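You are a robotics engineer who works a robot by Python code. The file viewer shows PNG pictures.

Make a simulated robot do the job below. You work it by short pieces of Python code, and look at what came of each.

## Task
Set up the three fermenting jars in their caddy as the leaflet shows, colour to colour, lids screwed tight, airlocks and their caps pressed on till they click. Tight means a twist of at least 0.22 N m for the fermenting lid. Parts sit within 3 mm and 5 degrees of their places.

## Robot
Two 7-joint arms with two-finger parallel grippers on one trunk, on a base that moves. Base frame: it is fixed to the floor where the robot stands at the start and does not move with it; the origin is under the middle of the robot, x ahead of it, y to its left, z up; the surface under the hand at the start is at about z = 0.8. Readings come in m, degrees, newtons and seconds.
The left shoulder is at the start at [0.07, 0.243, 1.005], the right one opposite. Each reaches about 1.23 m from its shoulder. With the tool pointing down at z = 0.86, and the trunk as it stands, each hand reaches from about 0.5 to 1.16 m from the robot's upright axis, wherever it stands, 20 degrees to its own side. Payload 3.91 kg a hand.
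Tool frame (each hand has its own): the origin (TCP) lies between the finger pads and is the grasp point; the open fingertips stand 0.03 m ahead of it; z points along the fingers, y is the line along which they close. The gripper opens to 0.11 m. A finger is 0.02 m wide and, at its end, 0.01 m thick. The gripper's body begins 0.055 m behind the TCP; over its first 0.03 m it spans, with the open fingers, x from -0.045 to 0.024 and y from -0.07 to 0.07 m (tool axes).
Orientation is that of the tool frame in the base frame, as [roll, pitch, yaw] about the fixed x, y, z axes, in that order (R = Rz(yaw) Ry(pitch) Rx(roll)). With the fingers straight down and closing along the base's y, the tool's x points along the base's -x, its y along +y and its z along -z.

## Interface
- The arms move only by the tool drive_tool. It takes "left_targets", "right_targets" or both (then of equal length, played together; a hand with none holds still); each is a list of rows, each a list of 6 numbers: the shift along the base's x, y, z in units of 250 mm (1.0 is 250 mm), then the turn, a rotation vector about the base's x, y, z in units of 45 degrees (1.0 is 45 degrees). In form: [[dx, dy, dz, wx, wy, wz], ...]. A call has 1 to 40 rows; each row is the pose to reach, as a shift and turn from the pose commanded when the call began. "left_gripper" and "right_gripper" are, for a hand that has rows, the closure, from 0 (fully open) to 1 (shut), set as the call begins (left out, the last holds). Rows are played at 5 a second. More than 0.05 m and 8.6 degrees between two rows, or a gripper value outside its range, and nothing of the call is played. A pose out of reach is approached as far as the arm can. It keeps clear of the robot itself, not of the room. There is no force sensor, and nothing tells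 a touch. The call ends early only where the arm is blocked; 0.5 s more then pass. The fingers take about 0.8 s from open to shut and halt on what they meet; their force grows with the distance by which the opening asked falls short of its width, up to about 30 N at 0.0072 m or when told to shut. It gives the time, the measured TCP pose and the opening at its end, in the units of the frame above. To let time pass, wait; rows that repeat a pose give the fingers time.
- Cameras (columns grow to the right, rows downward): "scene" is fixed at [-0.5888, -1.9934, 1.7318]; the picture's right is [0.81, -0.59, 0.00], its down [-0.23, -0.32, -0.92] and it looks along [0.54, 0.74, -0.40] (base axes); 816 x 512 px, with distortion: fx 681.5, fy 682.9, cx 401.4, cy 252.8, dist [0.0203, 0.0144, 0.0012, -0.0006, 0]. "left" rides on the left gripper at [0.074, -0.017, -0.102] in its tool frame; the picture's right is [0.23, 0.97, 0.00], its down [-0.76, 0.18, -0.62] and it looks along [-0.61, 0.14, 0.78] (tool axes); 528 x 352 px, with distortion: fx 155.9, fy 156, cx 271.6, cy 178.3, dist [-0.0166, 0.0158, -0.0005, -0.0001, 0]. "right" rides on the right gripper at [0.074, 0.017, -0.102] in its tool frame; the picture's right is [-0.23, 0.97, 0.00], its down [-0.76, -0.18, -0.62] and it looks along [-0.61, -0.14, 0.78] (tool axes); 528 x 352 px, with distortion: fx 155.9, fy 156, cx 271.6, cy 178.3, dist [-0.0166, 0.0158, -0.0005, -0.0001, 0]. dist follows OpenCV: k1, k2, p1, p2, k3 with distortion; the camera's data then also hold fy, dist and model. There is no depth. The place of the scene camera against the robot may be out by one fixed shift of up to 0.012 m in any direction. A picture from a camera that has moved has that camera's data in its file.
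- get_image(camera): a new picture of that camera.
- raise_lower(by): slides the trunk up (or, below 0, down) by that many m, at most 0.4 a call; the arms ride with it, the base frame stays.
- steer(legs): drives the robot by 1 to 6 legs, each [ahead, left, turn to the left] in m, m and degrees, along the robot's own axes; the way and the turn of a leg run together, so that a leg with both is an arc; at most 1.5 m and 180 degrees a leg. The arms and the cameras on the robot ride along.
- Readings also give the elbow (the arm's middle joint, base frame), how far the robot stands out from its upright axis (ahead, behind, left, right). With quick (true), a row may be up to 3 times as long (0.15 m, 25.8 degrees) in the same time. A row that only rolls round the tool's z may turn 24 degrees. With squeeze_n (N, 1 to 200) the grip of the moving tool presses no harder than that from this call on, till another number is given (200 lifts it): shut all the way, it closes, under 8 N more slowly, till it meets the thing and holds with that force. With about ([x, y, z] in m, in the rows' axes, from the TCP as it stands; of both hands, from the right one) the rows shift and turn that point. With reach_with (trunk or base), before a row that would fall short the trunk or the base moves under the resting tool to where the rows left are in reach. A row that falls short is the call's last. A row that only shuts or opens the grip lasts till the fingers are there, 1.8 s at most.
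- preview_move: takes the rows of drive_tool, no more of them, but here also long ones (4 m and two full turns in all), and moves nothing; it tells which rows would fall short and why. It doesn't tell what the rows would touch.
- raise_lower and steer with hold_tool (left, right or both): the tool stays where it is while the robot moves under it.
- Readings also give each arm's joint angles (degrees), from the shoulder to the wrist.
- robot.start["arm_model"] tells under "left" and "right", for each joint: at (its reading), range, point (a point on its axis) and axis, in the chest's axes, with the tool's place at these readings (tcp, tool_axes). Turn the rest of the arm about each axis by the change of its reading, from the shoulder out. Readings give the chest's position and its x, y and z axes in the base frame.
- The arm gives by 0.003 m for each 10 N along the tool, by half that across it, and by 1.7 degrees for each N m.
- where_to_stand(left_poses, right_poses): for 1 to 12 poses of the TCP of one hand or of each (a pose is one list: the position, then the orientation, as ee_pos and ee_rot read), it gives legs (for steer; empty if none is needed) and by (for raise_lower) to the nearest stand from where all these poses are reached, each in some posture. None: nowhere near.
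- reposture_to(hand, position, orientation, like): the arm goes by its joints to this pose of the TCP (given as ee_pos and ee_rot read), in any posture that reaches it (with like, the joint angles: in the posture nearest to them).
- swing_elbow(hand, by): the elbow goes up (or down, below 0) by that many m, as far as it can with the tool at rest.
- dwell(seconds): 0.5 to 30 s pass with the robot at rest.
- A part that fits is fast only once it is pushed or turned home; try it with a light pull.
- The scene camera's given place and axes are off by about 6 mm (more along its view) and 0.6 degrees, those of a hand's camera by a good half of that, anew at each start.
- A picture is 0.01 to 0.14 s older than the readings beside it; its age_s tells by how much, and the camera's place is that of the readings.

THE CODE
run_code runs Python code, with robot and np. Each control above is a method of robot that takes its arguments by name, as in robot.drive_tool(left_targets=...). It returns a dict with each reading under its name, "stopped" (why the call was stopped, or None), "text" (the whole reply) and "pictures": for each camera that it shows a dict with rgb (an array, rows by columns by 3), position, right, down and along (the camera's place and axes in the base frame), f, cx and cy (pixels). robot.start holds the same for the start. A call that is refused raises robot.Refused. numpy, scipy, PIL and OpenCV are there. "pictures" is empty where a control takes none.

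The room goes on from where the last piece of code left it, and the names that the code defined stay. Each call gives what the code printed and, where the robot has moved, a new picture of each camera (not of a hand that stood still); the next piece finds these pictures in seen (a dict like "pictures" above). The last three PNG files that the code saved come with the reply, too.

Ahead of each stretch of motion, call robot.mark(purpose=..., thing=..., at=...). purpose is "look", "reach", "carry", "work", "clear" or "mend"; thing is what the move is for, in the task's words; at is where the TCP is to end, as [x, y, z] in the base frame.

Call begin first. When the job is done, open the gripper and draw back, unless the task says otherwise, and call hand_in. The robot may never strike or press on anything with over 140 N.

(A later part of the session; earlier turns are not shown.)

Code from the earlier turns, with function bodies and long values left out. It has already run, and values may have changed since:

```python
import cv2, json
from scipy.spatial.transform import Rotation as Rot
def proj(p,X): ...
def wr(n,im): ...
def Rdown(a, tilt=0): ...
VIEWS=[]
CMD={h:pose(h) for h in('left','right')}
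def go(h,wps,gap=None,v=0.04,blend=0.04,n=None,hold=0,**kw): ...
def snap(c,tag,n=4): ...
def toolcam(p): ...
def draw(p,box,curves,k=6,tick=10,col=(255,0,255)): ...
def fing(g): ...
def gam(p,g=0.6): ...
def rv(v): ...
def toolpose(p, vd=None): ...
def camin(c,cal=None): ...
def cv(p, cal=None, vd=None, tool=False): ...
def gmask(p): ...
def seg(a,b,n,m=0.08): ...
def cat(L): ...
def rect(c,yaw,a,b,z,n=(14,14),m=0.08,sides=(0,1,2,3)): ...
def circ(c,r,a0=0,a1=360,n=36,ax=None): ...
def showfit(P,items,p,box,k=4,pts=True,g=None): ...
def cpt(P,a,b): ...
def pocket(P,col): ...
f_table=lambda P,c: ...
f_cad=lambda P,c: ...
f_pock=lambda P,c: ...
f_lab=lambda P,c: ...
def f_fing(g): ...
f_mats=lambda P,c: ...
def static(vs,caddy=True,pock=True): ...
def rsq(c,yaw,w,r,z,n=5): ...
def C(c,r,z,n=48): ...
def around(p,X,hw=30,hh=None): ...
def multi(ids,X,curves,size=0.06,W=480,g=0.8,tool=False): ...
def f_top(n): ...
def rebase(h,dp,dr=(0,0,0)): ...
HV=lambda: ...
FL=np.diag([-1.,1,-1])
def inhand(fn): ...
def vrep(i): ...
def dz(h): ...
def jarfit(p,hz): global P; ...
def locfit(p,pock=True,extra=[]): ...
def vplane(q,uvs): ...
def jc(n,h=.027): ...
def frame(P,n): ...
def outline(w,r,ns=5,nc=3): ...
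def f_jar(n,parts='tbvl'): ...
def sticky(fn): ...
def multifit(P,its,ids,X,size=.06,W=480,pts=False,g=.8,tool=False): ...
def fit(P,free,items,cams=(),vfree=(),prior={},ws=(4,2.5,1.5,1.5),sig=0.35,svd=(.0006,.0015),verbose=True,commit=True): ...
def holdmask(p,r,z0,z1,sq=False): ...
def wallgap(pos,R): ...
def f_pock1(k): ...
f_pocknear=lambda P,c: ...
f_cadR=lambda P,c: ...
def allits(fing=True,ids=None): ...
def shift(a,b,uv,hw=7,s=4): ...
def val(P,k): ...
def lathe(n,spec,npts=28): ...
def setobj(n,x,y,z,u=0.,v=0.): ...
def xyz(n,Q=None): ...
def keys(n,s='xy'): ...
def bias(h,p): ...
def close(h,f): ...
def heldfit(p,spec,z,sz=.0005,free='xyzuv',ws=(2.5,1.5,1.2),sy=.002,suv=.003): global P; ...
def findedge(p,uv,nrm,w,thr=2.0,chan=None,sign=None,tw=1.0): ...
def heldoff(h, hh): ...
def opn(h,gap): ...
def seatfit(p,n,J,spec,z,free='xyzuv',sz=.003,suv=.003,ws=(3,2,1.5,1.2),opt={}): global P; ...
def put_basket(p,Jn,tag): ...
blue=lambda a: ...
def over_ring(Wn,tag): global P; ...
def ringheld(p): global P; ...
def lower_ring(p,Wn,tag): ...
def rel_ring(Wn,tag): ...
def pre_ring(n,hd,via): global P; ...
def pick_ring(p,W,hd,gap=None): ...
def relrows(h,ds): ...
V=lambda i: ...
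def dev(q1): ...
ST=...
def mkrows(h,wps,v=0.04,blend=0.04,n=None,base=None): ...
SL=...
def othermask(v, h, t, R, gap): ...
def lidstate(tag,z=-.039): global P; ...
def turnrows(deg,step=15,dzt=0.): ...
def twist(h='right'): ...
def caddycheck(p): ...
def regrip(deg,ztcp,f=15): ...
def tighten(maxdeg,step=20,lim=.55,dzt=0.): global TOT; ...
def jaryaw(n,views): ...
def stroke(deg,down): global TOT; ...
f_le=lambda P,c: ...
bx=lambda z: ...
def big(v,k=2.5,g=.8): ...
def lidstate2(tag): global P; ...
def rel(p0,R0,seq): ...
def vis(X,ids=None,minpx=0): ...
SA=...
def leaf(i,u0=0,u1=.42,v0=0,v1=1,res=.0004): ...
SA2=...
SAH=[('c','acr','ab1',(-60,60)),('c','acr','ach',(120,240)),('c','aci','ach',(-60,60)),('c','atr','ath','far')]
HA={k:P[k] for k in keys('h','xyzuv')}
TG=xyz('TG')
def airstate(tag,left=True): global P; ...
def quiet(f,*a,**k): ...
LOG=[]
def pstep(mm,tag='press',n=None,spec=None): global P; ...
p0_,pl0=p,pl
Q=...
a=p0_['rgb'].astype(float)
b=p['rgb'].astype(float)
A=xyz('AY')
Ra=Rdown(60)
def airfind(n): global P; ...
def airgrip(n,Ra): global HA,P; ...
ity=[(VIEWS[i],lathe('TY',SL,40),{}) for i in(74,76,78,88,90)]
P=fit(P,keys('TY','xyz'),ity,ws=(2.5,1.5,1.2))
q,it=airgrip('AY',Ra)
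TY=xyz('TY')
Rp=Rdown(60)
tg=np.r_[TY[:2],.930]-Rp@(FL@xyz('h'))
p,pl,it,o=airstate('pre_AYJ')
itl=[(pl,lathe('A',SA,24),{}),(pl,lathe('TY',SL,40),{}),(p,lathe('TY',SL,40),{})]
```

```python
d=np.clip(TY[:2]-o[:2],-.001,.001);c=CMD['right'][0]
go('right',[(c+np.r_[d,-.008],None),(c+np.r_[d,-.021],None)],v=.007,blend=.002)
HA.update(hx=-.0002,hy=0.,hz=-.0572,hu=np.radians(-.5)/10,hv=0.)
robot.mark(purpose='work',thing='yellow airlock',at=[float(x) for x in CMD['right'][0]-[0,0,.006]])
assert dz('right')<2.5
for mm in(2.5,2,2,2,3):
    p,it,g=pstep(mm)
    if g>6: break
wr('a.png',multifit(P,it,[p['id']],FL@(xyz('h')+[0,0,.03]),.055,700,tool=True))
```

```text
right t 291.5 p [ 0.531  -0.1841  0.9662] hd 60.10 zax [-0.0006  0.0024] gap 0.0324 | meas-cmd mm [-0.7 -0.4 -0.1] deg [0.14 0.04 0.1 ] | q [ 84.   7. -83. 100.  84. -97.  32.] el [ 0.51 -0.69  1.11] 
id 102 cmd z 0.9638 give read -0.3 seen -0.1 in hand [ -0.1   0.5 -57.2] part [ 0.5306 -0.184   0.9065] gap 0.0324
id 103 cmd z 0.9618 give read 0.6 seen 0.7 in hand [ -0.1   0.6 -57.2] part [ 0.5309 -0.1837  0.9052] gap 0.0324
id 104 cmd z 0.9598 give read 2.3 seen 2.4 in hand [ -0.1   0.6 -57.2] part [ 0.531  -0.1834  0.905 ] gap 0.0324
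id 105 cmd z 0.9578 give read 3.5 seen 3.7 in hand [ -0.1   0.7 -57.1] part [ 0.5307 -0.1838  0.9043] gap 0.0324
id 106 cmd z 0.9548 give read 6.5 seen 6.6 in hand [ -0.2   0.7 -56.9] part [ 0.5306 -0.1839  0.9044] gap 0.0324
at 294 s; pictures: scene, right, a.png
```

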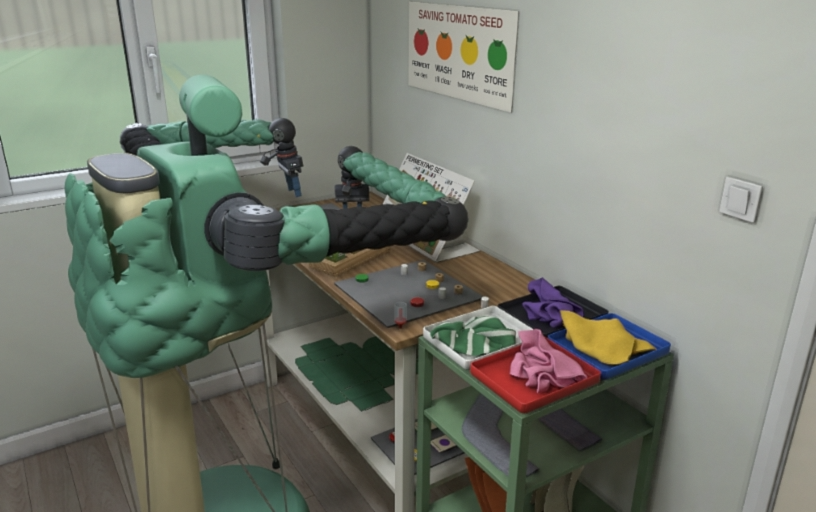

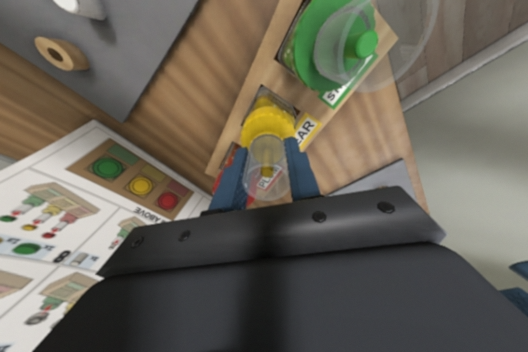

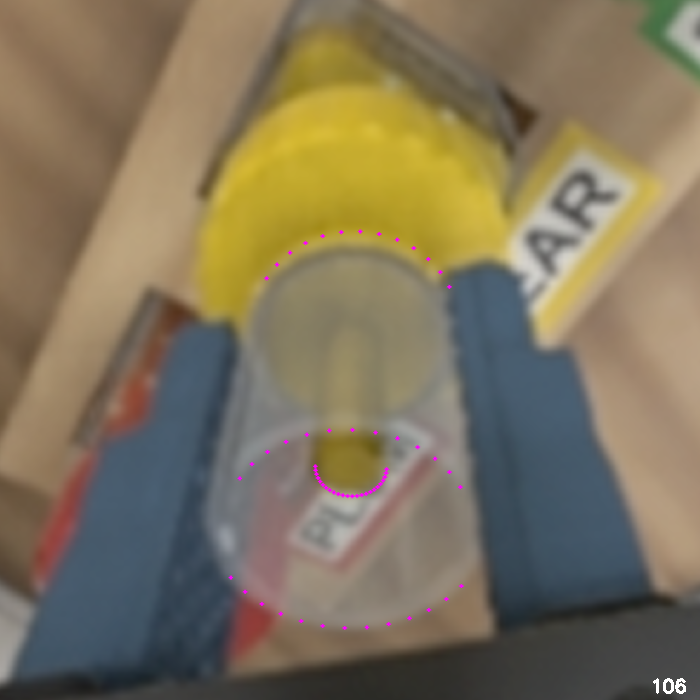

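```python
def pulltest(mm,name='b.png',spec=None):
    a=VIEWS[-1] if VIEWS[-1]['cam']=='right' else VIEWS[-2]
    p,it,g=pstep(-mm,'pull',n=3,spec=spec)
    A_=a['rgb'].astype(float);B_=p['rgb'].astype(float)
    wr(name,cv2.resize(np.hstack([a['rgb'][80:200,215:325],p['rgb'][80:200,215:325],np.clip(128+3*(A_-B_),0,255).astype(np.uint8)[80:200,215:325]]),None,fx=5,fy=5,interpolation=cv2.INTER_CUBIC))
    return p
p=pulltest(10)
```

```text
id 107 cmd z 0.9648 give read 0.1 seen -0.0 in hand [ -0.1   0.3 -57.4] part [ 0.5313 -0.1835  0.9073] gap 0.0324
at 295 s; pictures: scene, right, b.png
```

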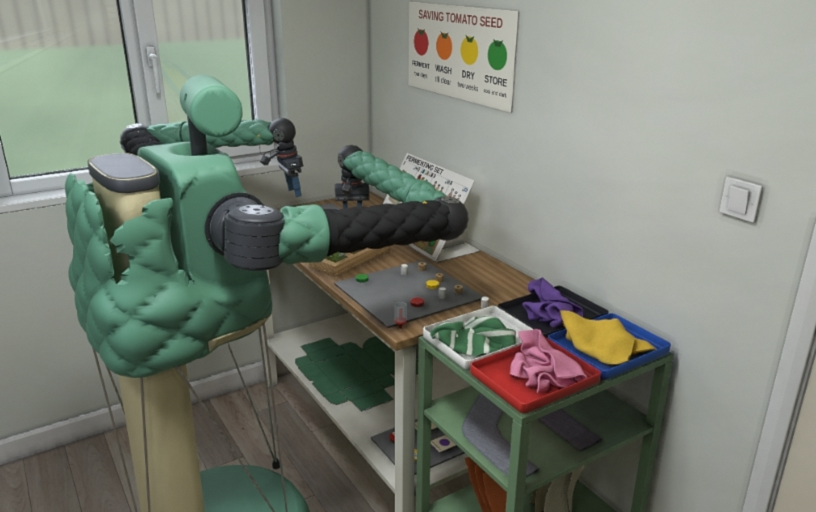

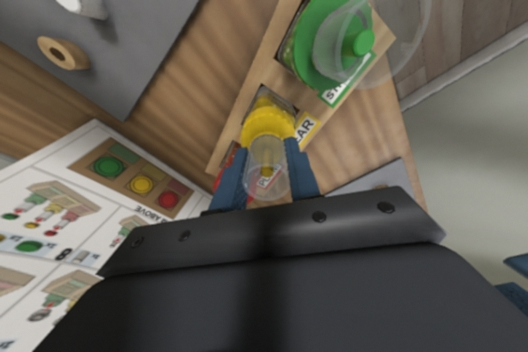

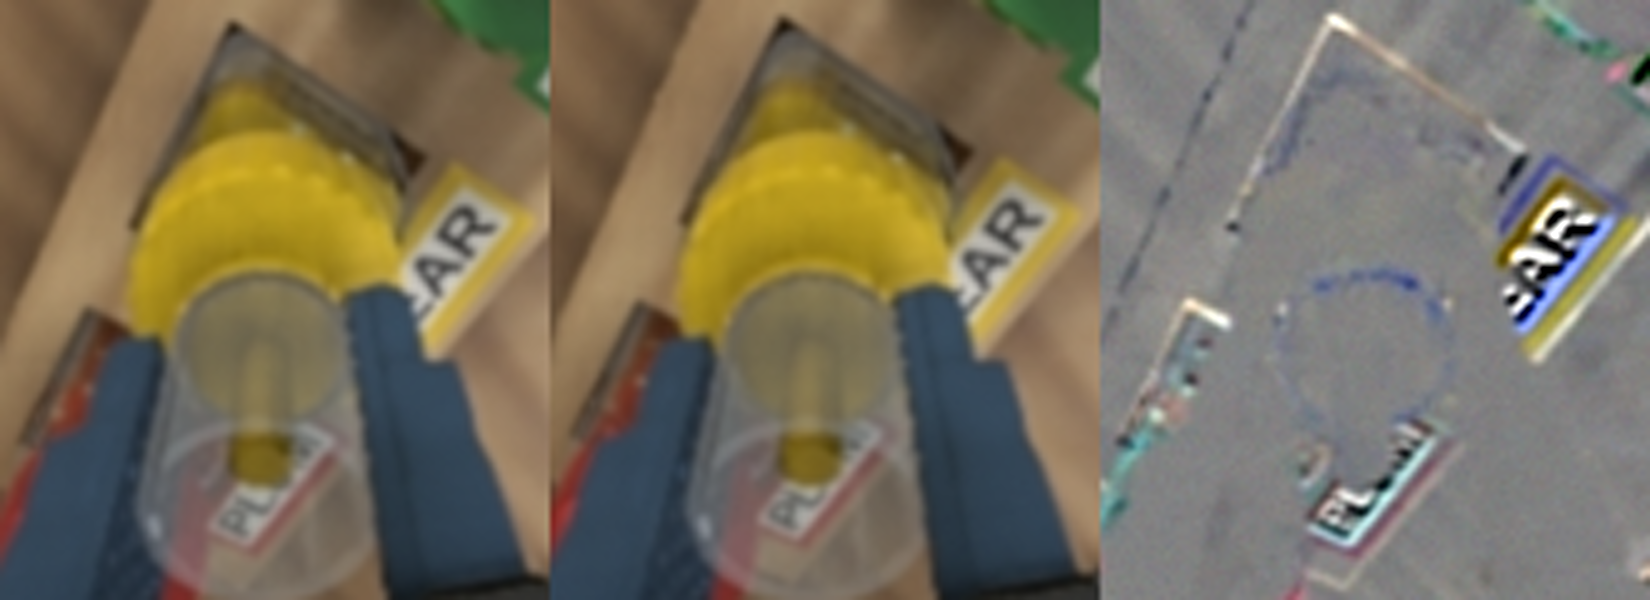

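```python
A=xyz('AR');Ra=Rdown(60)
c=CMD['right'][0]
tx=robot.preview_move(right_targets=mkrows('right',[(c+[0,0,.08],None),(A+[.02,.04,.16],Ra),(A+[0,0,.116],Ra),(A+[0,0,.058],Ra)],.045,.035))['text'];print(tx)
assert 'every row' in tx
go('right',[(CMD['right'][0]+[0,0,-.0045],None)],n=2)
robot.mark(purpose='clear',thing='yellow airlock',at=[float(x) for x in CMD['right'][0]+[0,0,.06]])
opn('right',.056)
robot.mark(purpose='reach',thing='red airlock',at=[float(x) for x in A+[0,0,.058]])
go('right',[(CMD['right'][0]+[0,0,.085],None),(A+[.02,.04,.16],Ra),(A+[0,0,.116],Ra)],v=.045,blend=.035)
p=airfind('AR')
```

```text
every row is in reach
right t 295.9 p [ 0.5328 -0.1834  0.9613] hd 60.10 zax [-0.  0.] gap 0.0324 | meas-cmd mm [1.1 0.3 1. ] deg [0.  0.  0.1] | q [ 83.   7. -84. 100.  84. -96.  32.] el [ 0.51 -0.69  1.11] 
right t 300.4 p [ 0.3863 -0.6542  0.9167] hd 60.10 zax [-0.0015  0.0009] gap 0.0563 | meas-cmd mm [0.2 1.4 0.7] deg [0.05 0.09 0.1 ] | q [ 74.  64. -80. 142.  82. -92.  17.] el [ 0.23 -1.13  1.1 ] 
n 10 med|r| 0.10 inl 0.90 
108 pre_AR fit-reading [-0.3 -0.5 -0.8] fit-campose [0.7 0.3 0.8] tool [ 0.386  -0.6547  0.9159] hd 60.10 tilt [-0.11  0.01]
n 91 med|r| 0.24 inl 0.86 ARx=385.9(0.1) ARy=-655.3(0.1)
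[ 0.3861 -0.6556  0.8   ] [ 0.3859 -0.6553  0.8   ] bias [-0.      0.0009 -0.0001]
at 300 s; pictures: scene, right, a.png
```

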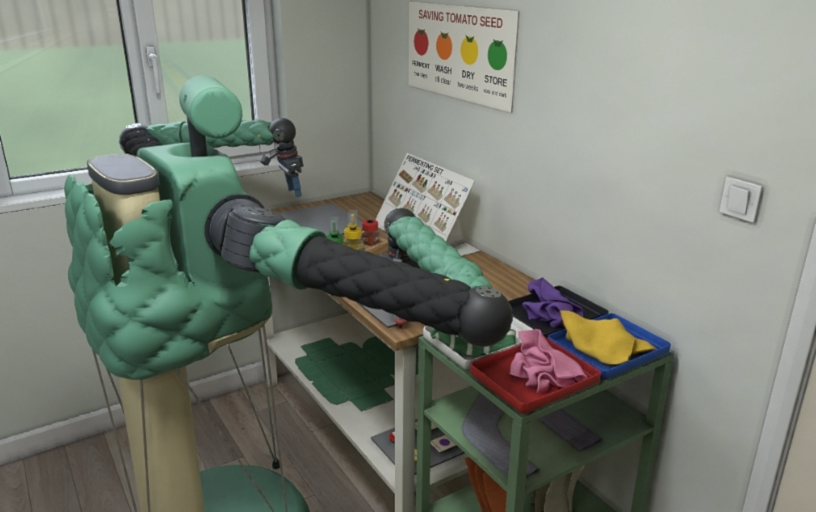

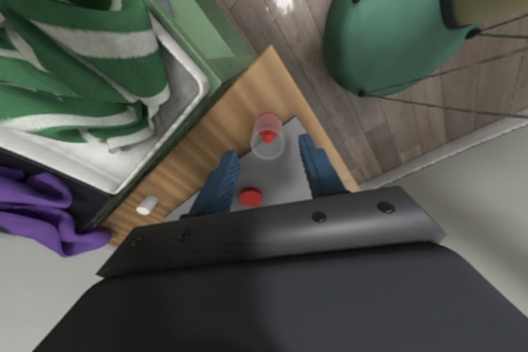

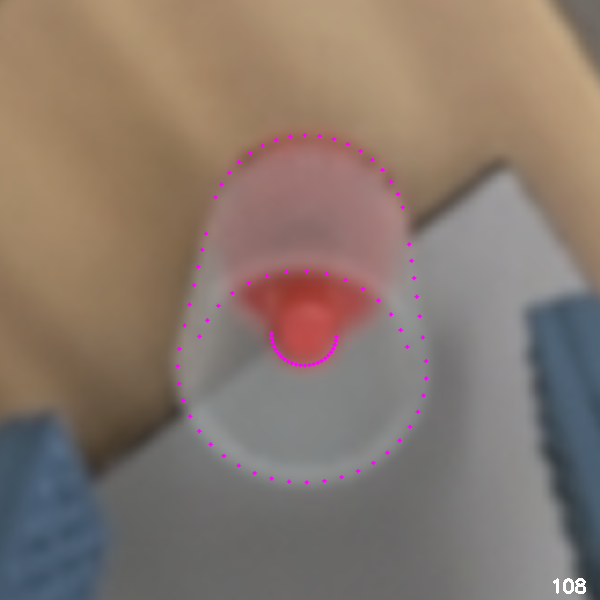

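```python
q,it=airgrip('AR',Ra)
wr('a.png',multifit(P,it,[q['id']],FL@(xyz('h')+[0,0,.05]),.045,500,tool=True))
assert abs(ST['right_finger_gap']-.033)<.0015 and abs(P['hx'])<.003
TR=xyz('TR');Rp=Rdown(70)
tg=np.r_[TR[:2],.930]-Rp@(FL@xyz('h'))
robot.mark(purpose='carry',thing='red airlock',at=[float(x) for x in tg-[0,0,.026]])
go('right',[(CMD['right'][0]+[0,0,.08],None),(tg+[.005,-.07,.022],Rp),(tg+[0,0,.014],Rp),(tg,Rp)],v=.045,blend=.04)
p,pl,it,o=airstate('pre_ARJ',left=False)
P['TRu']=P['TRv']=0.
itl=[(p,lathe('TR',SL,40),{})]
Q=fit(P,keys('TR','xy'),itl,ws=(2.5,1.5,1.2))
wr('b.png',multifit(Q,it+itl,[p['id']],FL@(xyz('h')+[0,0,.03]),.055,700,tool=True))
```

```text
right t 301.6 p [ 0.3857 -0.6551  0.8581] hd 60.20 zax [-0.0048 -0.0013] gap 0.0524 | meas-cmd mm [-0.2  0.8  0.1] deg [-0.07  0.27  0.2 ] | q [ 69.  64. -83. 140.  74. -89.  16.] el [ 0.23 -1.13  1.07] 
right t 302.7 p [ 0.3847 -0.6558  0.8579] hd 60.20 zax [-0.0039  0.0002] gap 0.0324 | meas-cmd mm [-1.2  0.1 -0.1] deg [0.01 0.22 0.2 ] | q [ 69.  64. -83. 140.  74. -89.  16.] el [ 0.22 -1.13  1.07] 
n 3 med|r| 0.04 inl 1.00 
109 grip_AR fit-reading [ 1.1  0.2 -0.6] fit-campose [-0.3 -0.3  0.6] tool [ 0.3858 -0.6556  0.8573] hd 60.12 tilt [-0.28  0.01]
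n 34 med|r| 0.19 inl 0.97 hx=-0.4(0.4) hy=0.0(0.4) hz=-57.1(0.4) hu=-0.1(0.3)deg hv=0.2(0.4)deg
[ 0.3853 -0.6559  0.8003] [ 0.3859 -0.6553  0.8   ]
right t 306.5 p [ 0.6159 -0.1589  0.9872] hd 69.80 zax [ 0.001  -0.0022] gap 0.0324 | meas-cmd mm [0.5 1.  0.1] deg [-0.13 -0.06 -0.2 ] | q [ 85.   3. -82.  87.  84. -98.  14.] el [ 0.51 -0.65  1.12] 
n 75 med|r| 0.09 inl 1.00 
110 pre_ARJ fit-reading [-0.4 -1.1 -0.1] fit-campose [ 0.3 -0.4  0.9] tool [ 0.6155 -0.16    0.9871] hd 69.80 tilt [ 0.1  -0.19]
n 43 med|r| 0.11 inl 0.93 hx=-0.0(0.4) hy=0.3(0.5) hz=-56.3(0.7) hu=-0.8(0.4)deg hv=0.2(0.4)deg
tip [ 0.6154 -0.1601  0.9308] true-cmd mm [ 0.2 -0.1 -0. ] dz 0.1
n 47 med|r| 0.35 inl 0.66 TRx=615.6(0.2) TRy=-160.7(0.2)
at 307 s; pictures: scene, right, a.png, b.png
```

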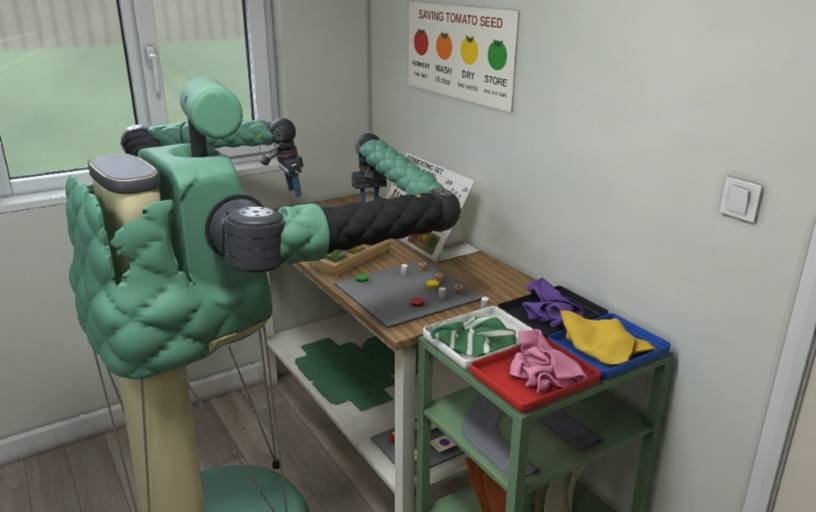

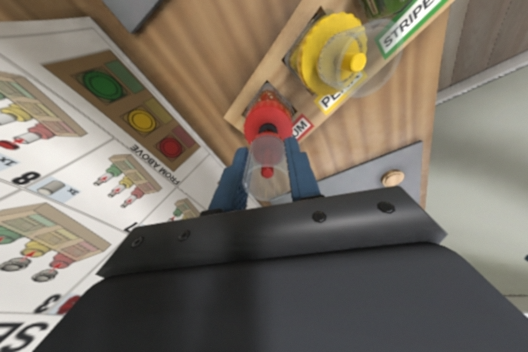

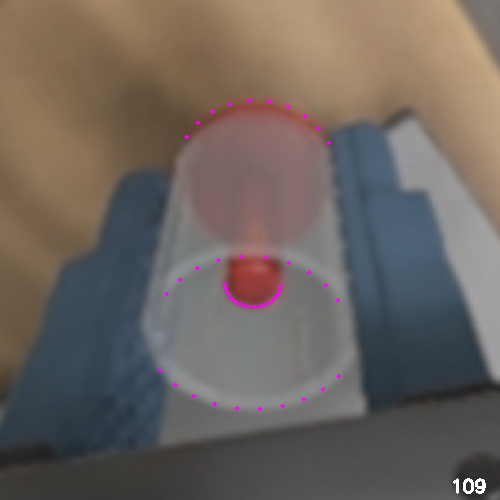

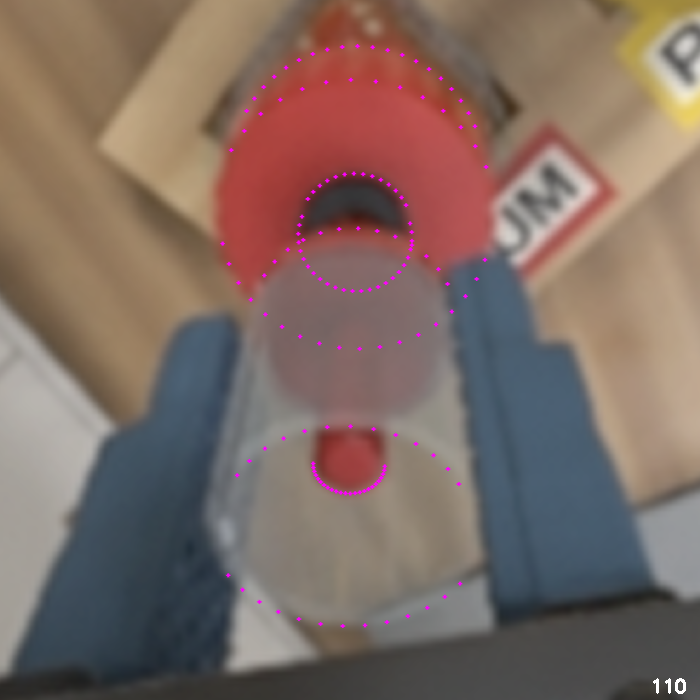

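```python
P=Q;TR=xyz('TR');d=np.clip(TR[:2]-o[:2],-.001,.001)*.7;c=CMD['right'][0]
go('right',[(c+np.r_[d,-.008],None),(c+np.r_[d,-.021],None)],v=.007,blend=.002)
HA.update(hx=-.0001,hy=0.,hz=-.057,hu=np.radians(-.5)/10,hv=0.)
assert dz('right')<2.2
robot.mark(purpose='work',thing='red airlock',at=[float(x) for x in CMD['right'][0]-[0,0,.005]])
p,it,g=pstep(11.5,n=4)
if g>5 and LOG[-1][3]<.9052: p=pulltest(10)
```

```text
right t 308.3 p [ 0.6154 -0.1599  0.9662] hd 69.80 zax [ 0.0004 -0.0039] gap 0.0324 | meas-cmd mm [-0.1  0.4  0.1] deg [-0.22 -0.03 -0.2 ] | q [ 84.   3. -83.  87.  83. -96.  13.] el [ 0.51 -0.65  1.11] 
id 111 cmd z 0.9546 give read 6.8 seen 6.8 in hand [ -0.1   0.4 -56.6] part [ 0.6151 -0.1609  0.9047] gap 0.0324
id 112 cmd z 0.9646 give read -3.5 seen -2.8 in hand [ -0.1   0.4 -56.6] part [ 0.6156 -0.1598  0.9052] gap 0.0324
at 310 s; pictures: scene, right, b.png
```

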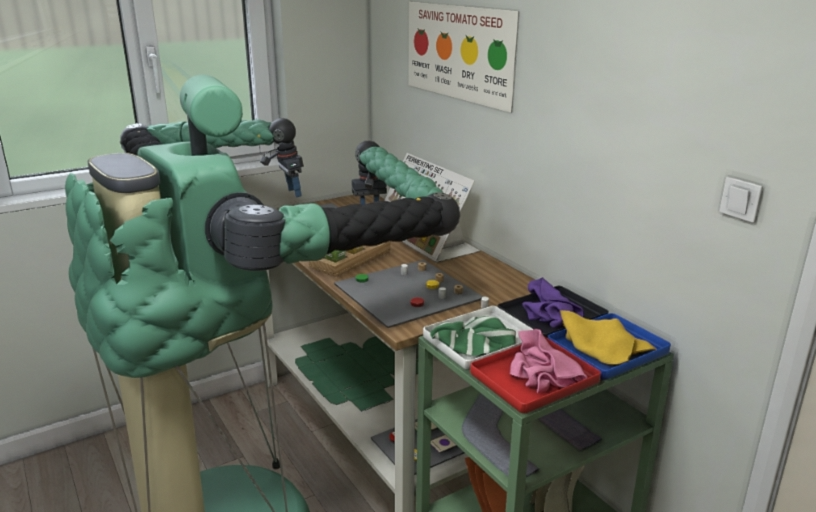

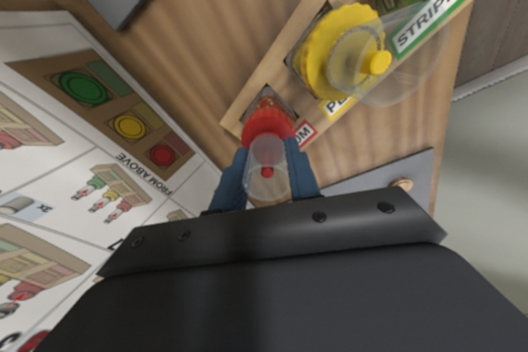

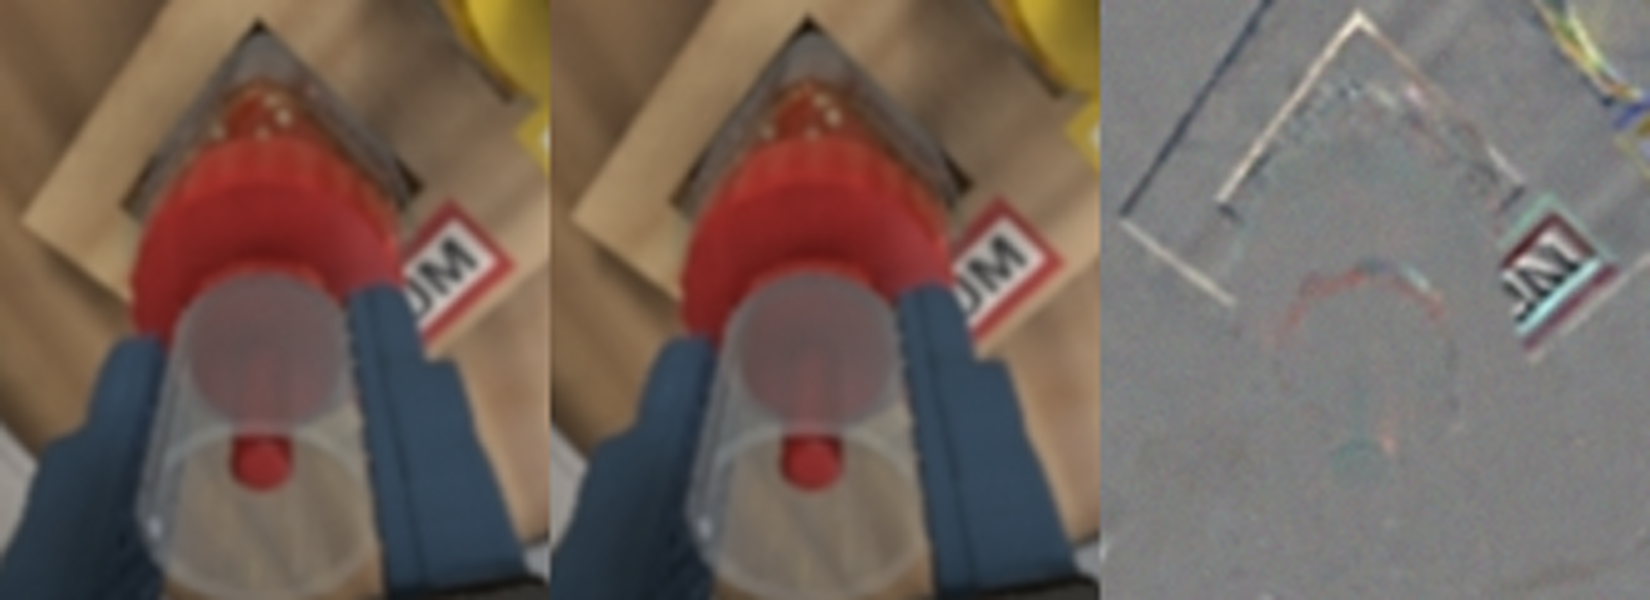

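```python
print(xyz('JR'),P['JR_yaw'],xyz('JY'),P['JY_yaw'],P['c_yaw'])
X=np.r_[TR[:2],.85];print(vis(X+[0,-.03,0]),vis(X+[0,.03,0]))
ids=[68,70,71,80,110,112]
def rect(i,J,z,res=.00025,hw=.05):
    q=cv(VIEWS[i]);a=np.radians(P['c_yaw']);e1=np.array([np.cos(a),np.sin(a),0]);e2=np.array([-np.sin(a),np.cos(a),0]);s=np.arange(-hw,hw,res)
    X=np.r_[J[:2],z]+s[None,:,None]*e1-s[:,None,None]*e2
    uv=proj(q,X).astype(np.float32);im=cv2.remap(gam(q,.8)['rgb'],uv[...,0],uv[...,1],cv2.INTER_CUBIC);cv2.putText(im,str(i),(5,20),0,.6,(255,255,255),2);return im
wr('a.png',np.vstack([np.hstack([rect(i,TR,.8395) for i in r_]) for r_ in([17,65,68,70],[71,110,111,112])]))
print(ST['text'][:1500])
```

```text
[ 0.6158 -0.1608  0.8117] 15.483819498717272 [ 0.5319 -0.1841  0.8123] 15.518415777312377 15.119351473975653
[(1.35, 21), (1.34, 20), (1.32, 51), (1.31, 32), (1.3, 33), (1.17, 54), (1.17, 31), (1.15, 19), (1.09, 50), (1.08, 25)] [(1.47, 50), (1.41, 49), (1.31, 47), (1.18, 56), (1.14, 53), (1.13, 51), (1.05, 21), (1.05, 20), (1.04, 67), (1.03, 32)]
t: 310.0
left_ee_pos: [0.4302, 0.0315, 1.0284]
left_ee_rot: [-179.8, 7.9, 170.0]
left_finger_gap: 0.0681
left_joint angles: [106.1, 88.0, -98.3, 134.0, -89.3, 88.6, -144.0]
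left_elbow: [0.0216, 0.3612, 1.1755]
right_ee_pos: [0.6159, -0.1596, 0.9611]
right_ee_rot: [-179.9, -0.5, -110.3]
right_finger_gap: 0.0324
right_joint angles: [83.6, 2.9, -83.0, 86.7, 82.7, -96.4, 13.2]
right_elbow: [0.5115, -0.6524, 1.1086]
right joints allow a turn about the tool's z of: [160.0, -180.0]
trunk travel left (down, up): [-0.608, 0.332]
robot x, y, heading: [-0.0977, -0.4194, 0.2]
stands out: [0.777, 0.27, 0.872, 0.316]
chest position: [-0.0901, -0.4142, 1.1647]
chest axes: [[1.0, 0.0021, -0.0084], [-0.0022, 1.0, -0.0051], [0.0084, 0.0051, 1.0]]
at 310 s; pictures: a.png
```

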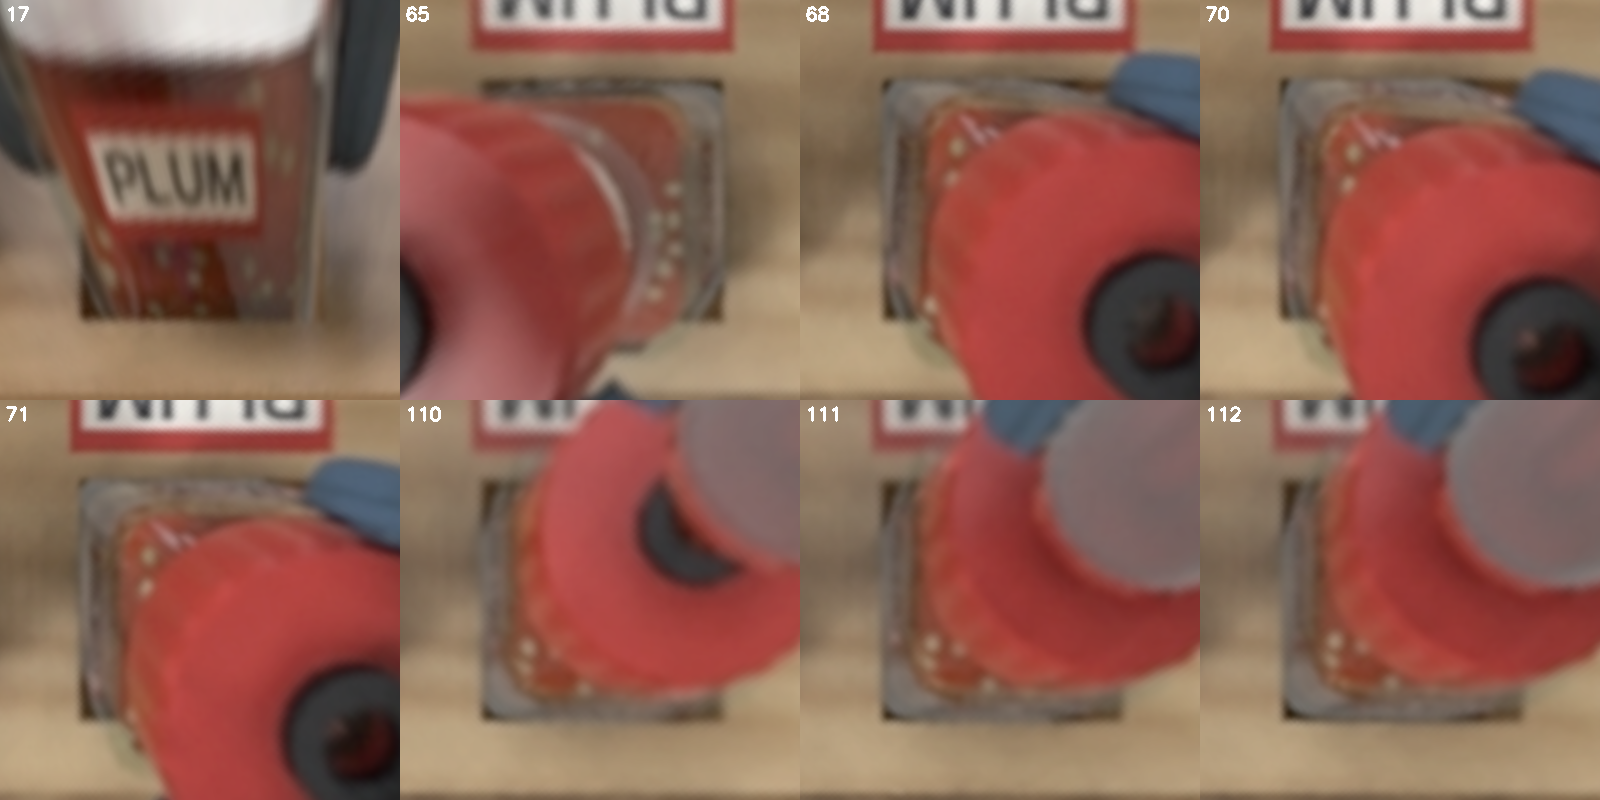

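```python
wr('a.png',np.hstack([rect(i,TR,.8395,res=.00016,hw=.042) for i in [71,110,112]]))
wr('b.png',np.hstack([rect(i,J,.8395,res=.00016,hw=.042) for i,J in [(100,TY),(107,TY),(96,TG)]]))
pl=snap('left','pullRL');locfit(pl,False);caddycheck(pl)
s=snap('scene','s_air')
wr('c.png',np.hstack([multi([pl['id']],np.r_[TY[:2],.9],[],.16,700),multi([80],np.r_[TR[:2],.86],[],.07,700)]))
```

```text
Traceback (most recent call last):
  File "code133", line 3, in <module>
    pl=snap('left','pullRL');locfit(pl,False);caddycheck(pl)
                             ~~~~~~^^^^^^^^^^
  File "code23", line 7, in locfit
    fit(P,[],static([p],pock=pock)+extra,vfree=[p['id']],ws=(2.5,1.5),svd=(.001,.002));vrep(p['id']);return toolpose(p)
    ~~~^^^^^^^^^^^^^^^^^^^^^^^^^^^^^^^^^^^^^^^^^^^^^^^^^^^^^^^^^^^^^^^^^^^^^^^^^^^^^^^
  File "code14", line 3, in <lambda>
    f_mats=lambda P,c:cat([rect((P['mLx'],P['mLy']),P['t_yaw'],P['ma'],P['mb'],P['zm'],(30,30),.03),rect((P['mRx'],P['mRy']),P['t_yaw'],P['ma2'],P['mb2'],P['zm'],(30,30),.03)])
                           ~~~~^^^^^^^^^^^^^^^^^^^^^^^^^^^^^^^^^^^^^^^^^^^^^^^^^^^^^^^^^^^^^^^^^^^^
TypeError: rect() takes from 3 to 5 positional arguments but 7 were given
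at 310 s; pictures: a.png, b.png
```

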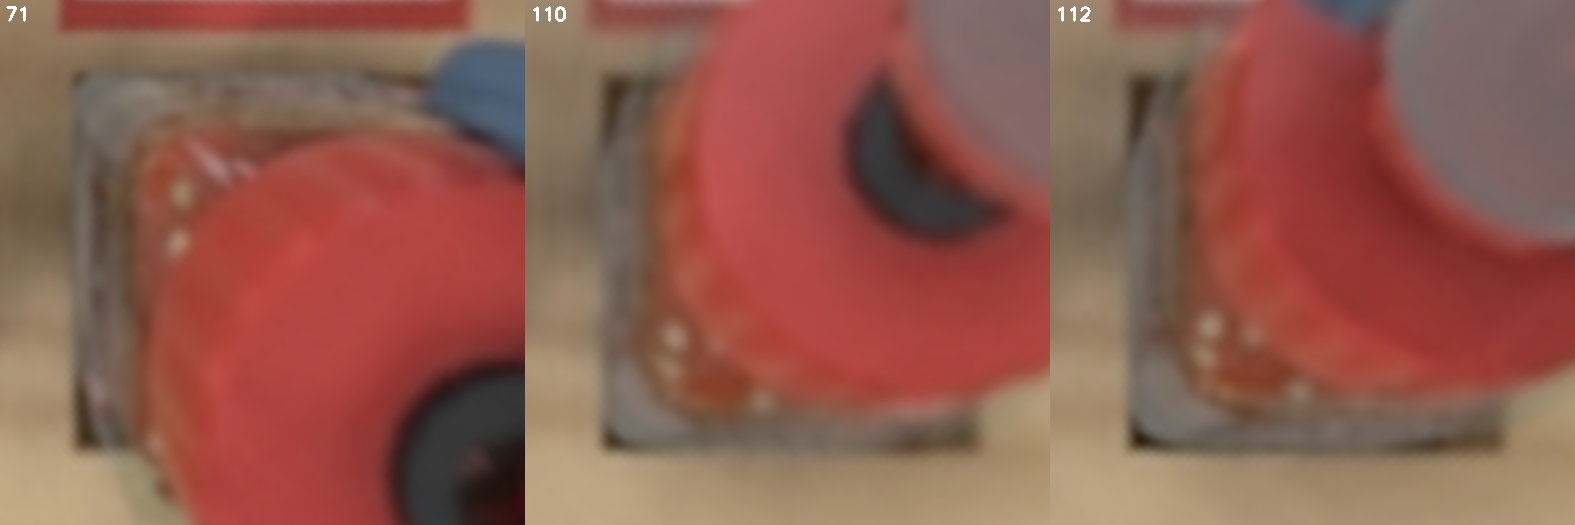

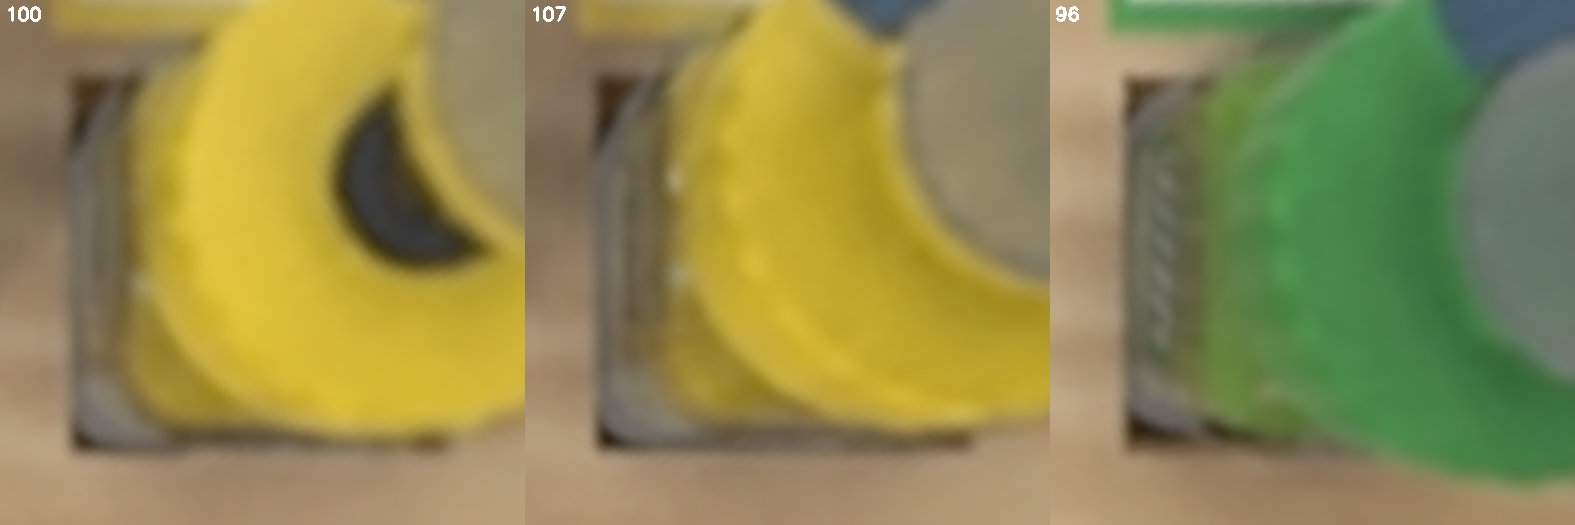

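```python
import linecache,re
def rect(c,yaw,a,b,z,n=(14,14),m=0.08,sides=(0,1,2,3)):
    R=rv([0,0,np.radians(yaw)]);C=[np.r_[c[0],c[1],z]+R@[sx*a/2,sy*b/2,0] for sx,sy in((-1,-1),(1,-1),(1,1),(-1,1))]
    return cat([seg(C[i],C[(i+1)%4],n[i%2],m) for i in sides])
pl=VIEWS[-1];locfit(pl,False);caddycheck(pl)
for i in(110,111,112):
    v=VIEWS[i];Q=fit(P,['JRx','JRy','JR_yaw'],[(v,f_jar('JR','t'),{'nomask':True})],ws=(2,1.5,1.2),prior={'JRx':(TR[0],.001),'JRy':(TR[1],.001)})
    t,R=toolpose(v);print(i,t,np.degrees(Rot.from_matrix(R@CMD['right'][1].T).as_rotvec()))
wr('c.png',np.hstack([multi([pl['id']],np.r_[TY[:2],.9],[],.16,700),multi([80],np.r_[TR[:2],.86],[],.07,700)]))
```

```text
n 204 med|r| 0.14 inl 0.90 
113 pullRL fit-reading [-0.  -0.8  1.2] fit-campose [-1.2 -0.5 -0.5] tool [0.4302 0.0307 1.0296] hd -9.92 tilt [ 7.8  -1.49]
caddy shift mm [-0.1  0.1] turn -0.11
n 22 med|r| 0.47 inl 0.68 JRx=616.2(0.3) JRy=-160.8(0.3) JR_yaw=16.06(1.83)
110 [ 0.6155 -0.16    0.9871] [-0.1917 -0.0988 -0.2005]
n 22 med|r| 0.52 inl 0.55 JRx=616.1(0.3) JRy=-160.2(0.3) JR_yaw=13.47(1.83)
111 [ 0.6154 -0.1607  0.9614] [-0.2707 -0.1089 -0.2235]
n 20 med|r| 0.35 inl 0.60 JRx=614.9(0.3) JRy=-160.4(0.3) JR_yaw=15.19(1.71)
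112 [ 0.6161 -0.1593  0.9618] [-0.5745  0.0289 -0.1964]
at 310 s; pictures: c.png
```

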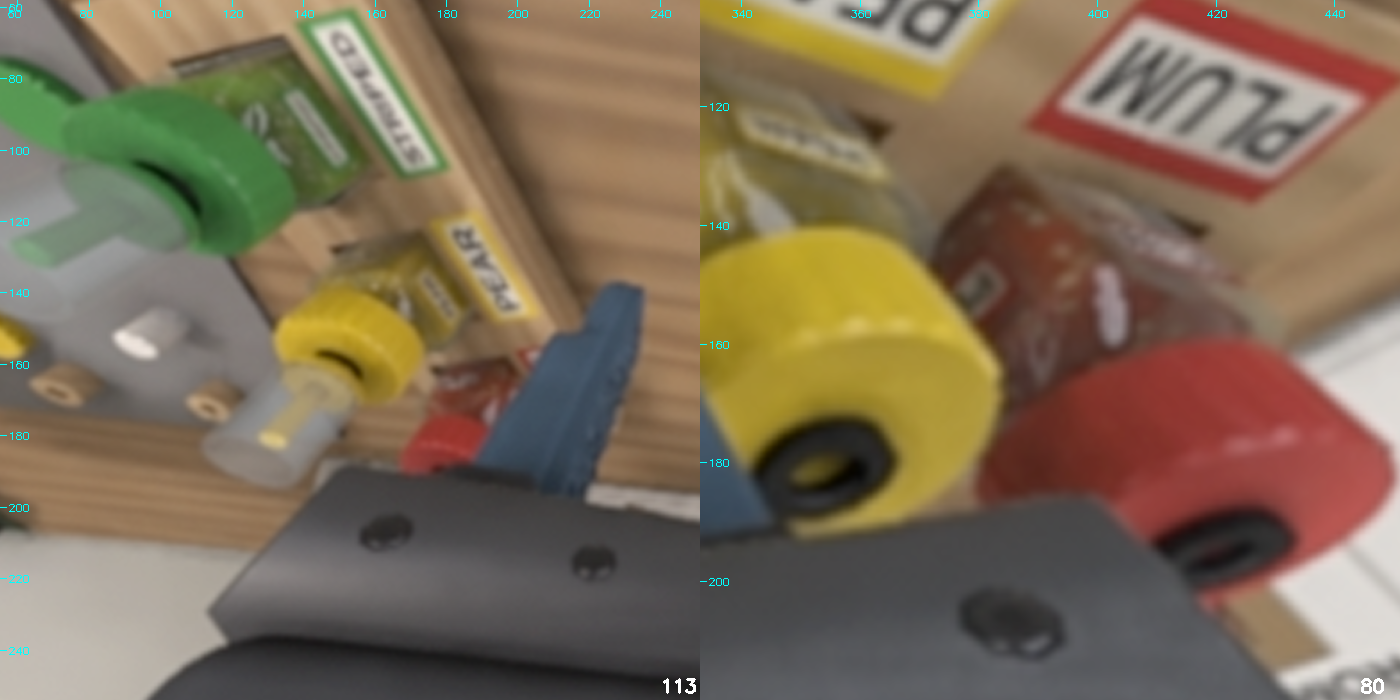

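```python
r=robot.get_image(camera='right');print({k:r[k] for k in r if k not in('pictures','text')}.keys());print(r['text'][:600])
p=snap('right','pullR2');holdmask(p,.02,-.04,.016);locfit(p,False)
a=VIEWS[112];A_=a['rgb'].astype(float);B_=p['rgb'].astype(float)
wr('a.png',cv2.resize(np.clip(128+4*(A_-B_),0,255).astype(np.uint8),None,fx=2,fy=2))
# height of the lid above the caddy in the three views
for i in(110,111,112,p['id']):
    v=VIEWS[i];Q=fit(P,keys('TR','xyz'),[(v,lathe('TR',SL[1:3]+[('c','lrt','lh',(-100,100))],60),{})],ws=(2,1.5,1.2))
```

```text
dict_keys(['stopped', 'taken'])
taken
n 71 med|r| 0.09 inl 0.99 
114 pullR2 fit-reading [0.2 0.3 0.7] fit-campose [-0.6 -0.1  0.9] tool [ 0.6161 -0.1593  0.9618] hd 69.80 tilt [-0.03 -0.57]
n 79 med|r| 0.42 inl 0.61 TRx=614.9(0.3) TRy=-162.1(0.3) TRz=894.8(2.0)
n 66 med|r| 0.39 inl 0.61 TRx=614.7(0.4) TRy=-161.7(0.4) TRz=895.0(2.1)
n 62 med|r| 0.77 inl 0.44 TRx=615.8(0.4) TRy=-160.8(0.4) TRz=889.4(2.2)
n 62 med|r| 0.69 inl 0.47 TRx=616.0(0.4) TRy=-160.8(0.4) TRz=888.7(2.2)
at 310 s; pictures: a.png
```

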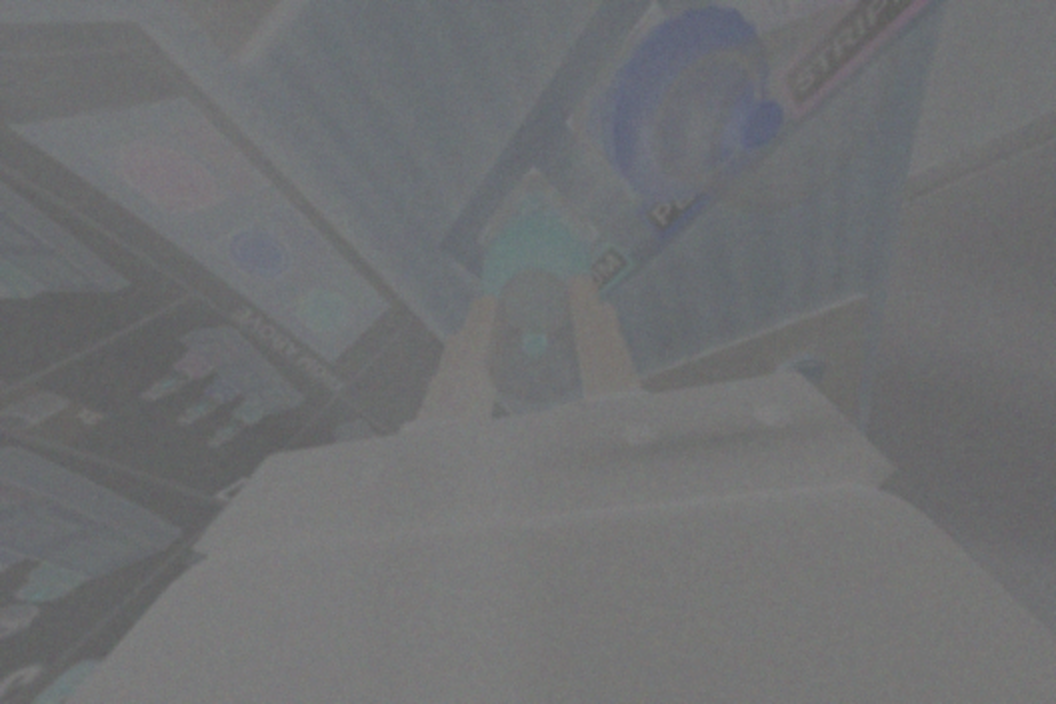

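```python
BL={'B1':(.59,-.37,.8075),'B2':(.585,-.59,.8075),'B3':(.655,-.70,.800)}
for k,X in BL.items():
    l=vis(np.array(X)+[0,0,.015]);print(k,l)
    ids=[i for _,i in l[:5]]
    wr(k+'.png',multi(ids,np.array(X)+[0,0,.015],[C(X[:2],.01,X[2]),C(X[:2],.01,X[2]+.03)],.04,380))
```

```text
B1 [(1.39, 13), (1.25, 105), (1.24, 106), (1.24, 104), (1.24, 103), (1.23, 107), (1.23, 102), (1.18, 99), (1.1, 100), (1.09, 12)]
B2 [(1.31, 46), (0.77, 68), (0.71, 71), (0.69, 85), (0.64, 70), (0.57, 83), (0.41, 45), (0.35, 4), (0.35, 2), (0.33, 5)]
B3 [(1.19, 86), (0.9, 85), (0.61, 108), (0.6, 68), (0.56, 71), (0.51, 70), (0.49, 83), (0.41, 45), (0.34, 5), (0.34, 0)]
at 310 s; pictures: B1.png, B2.png, B3.png
```

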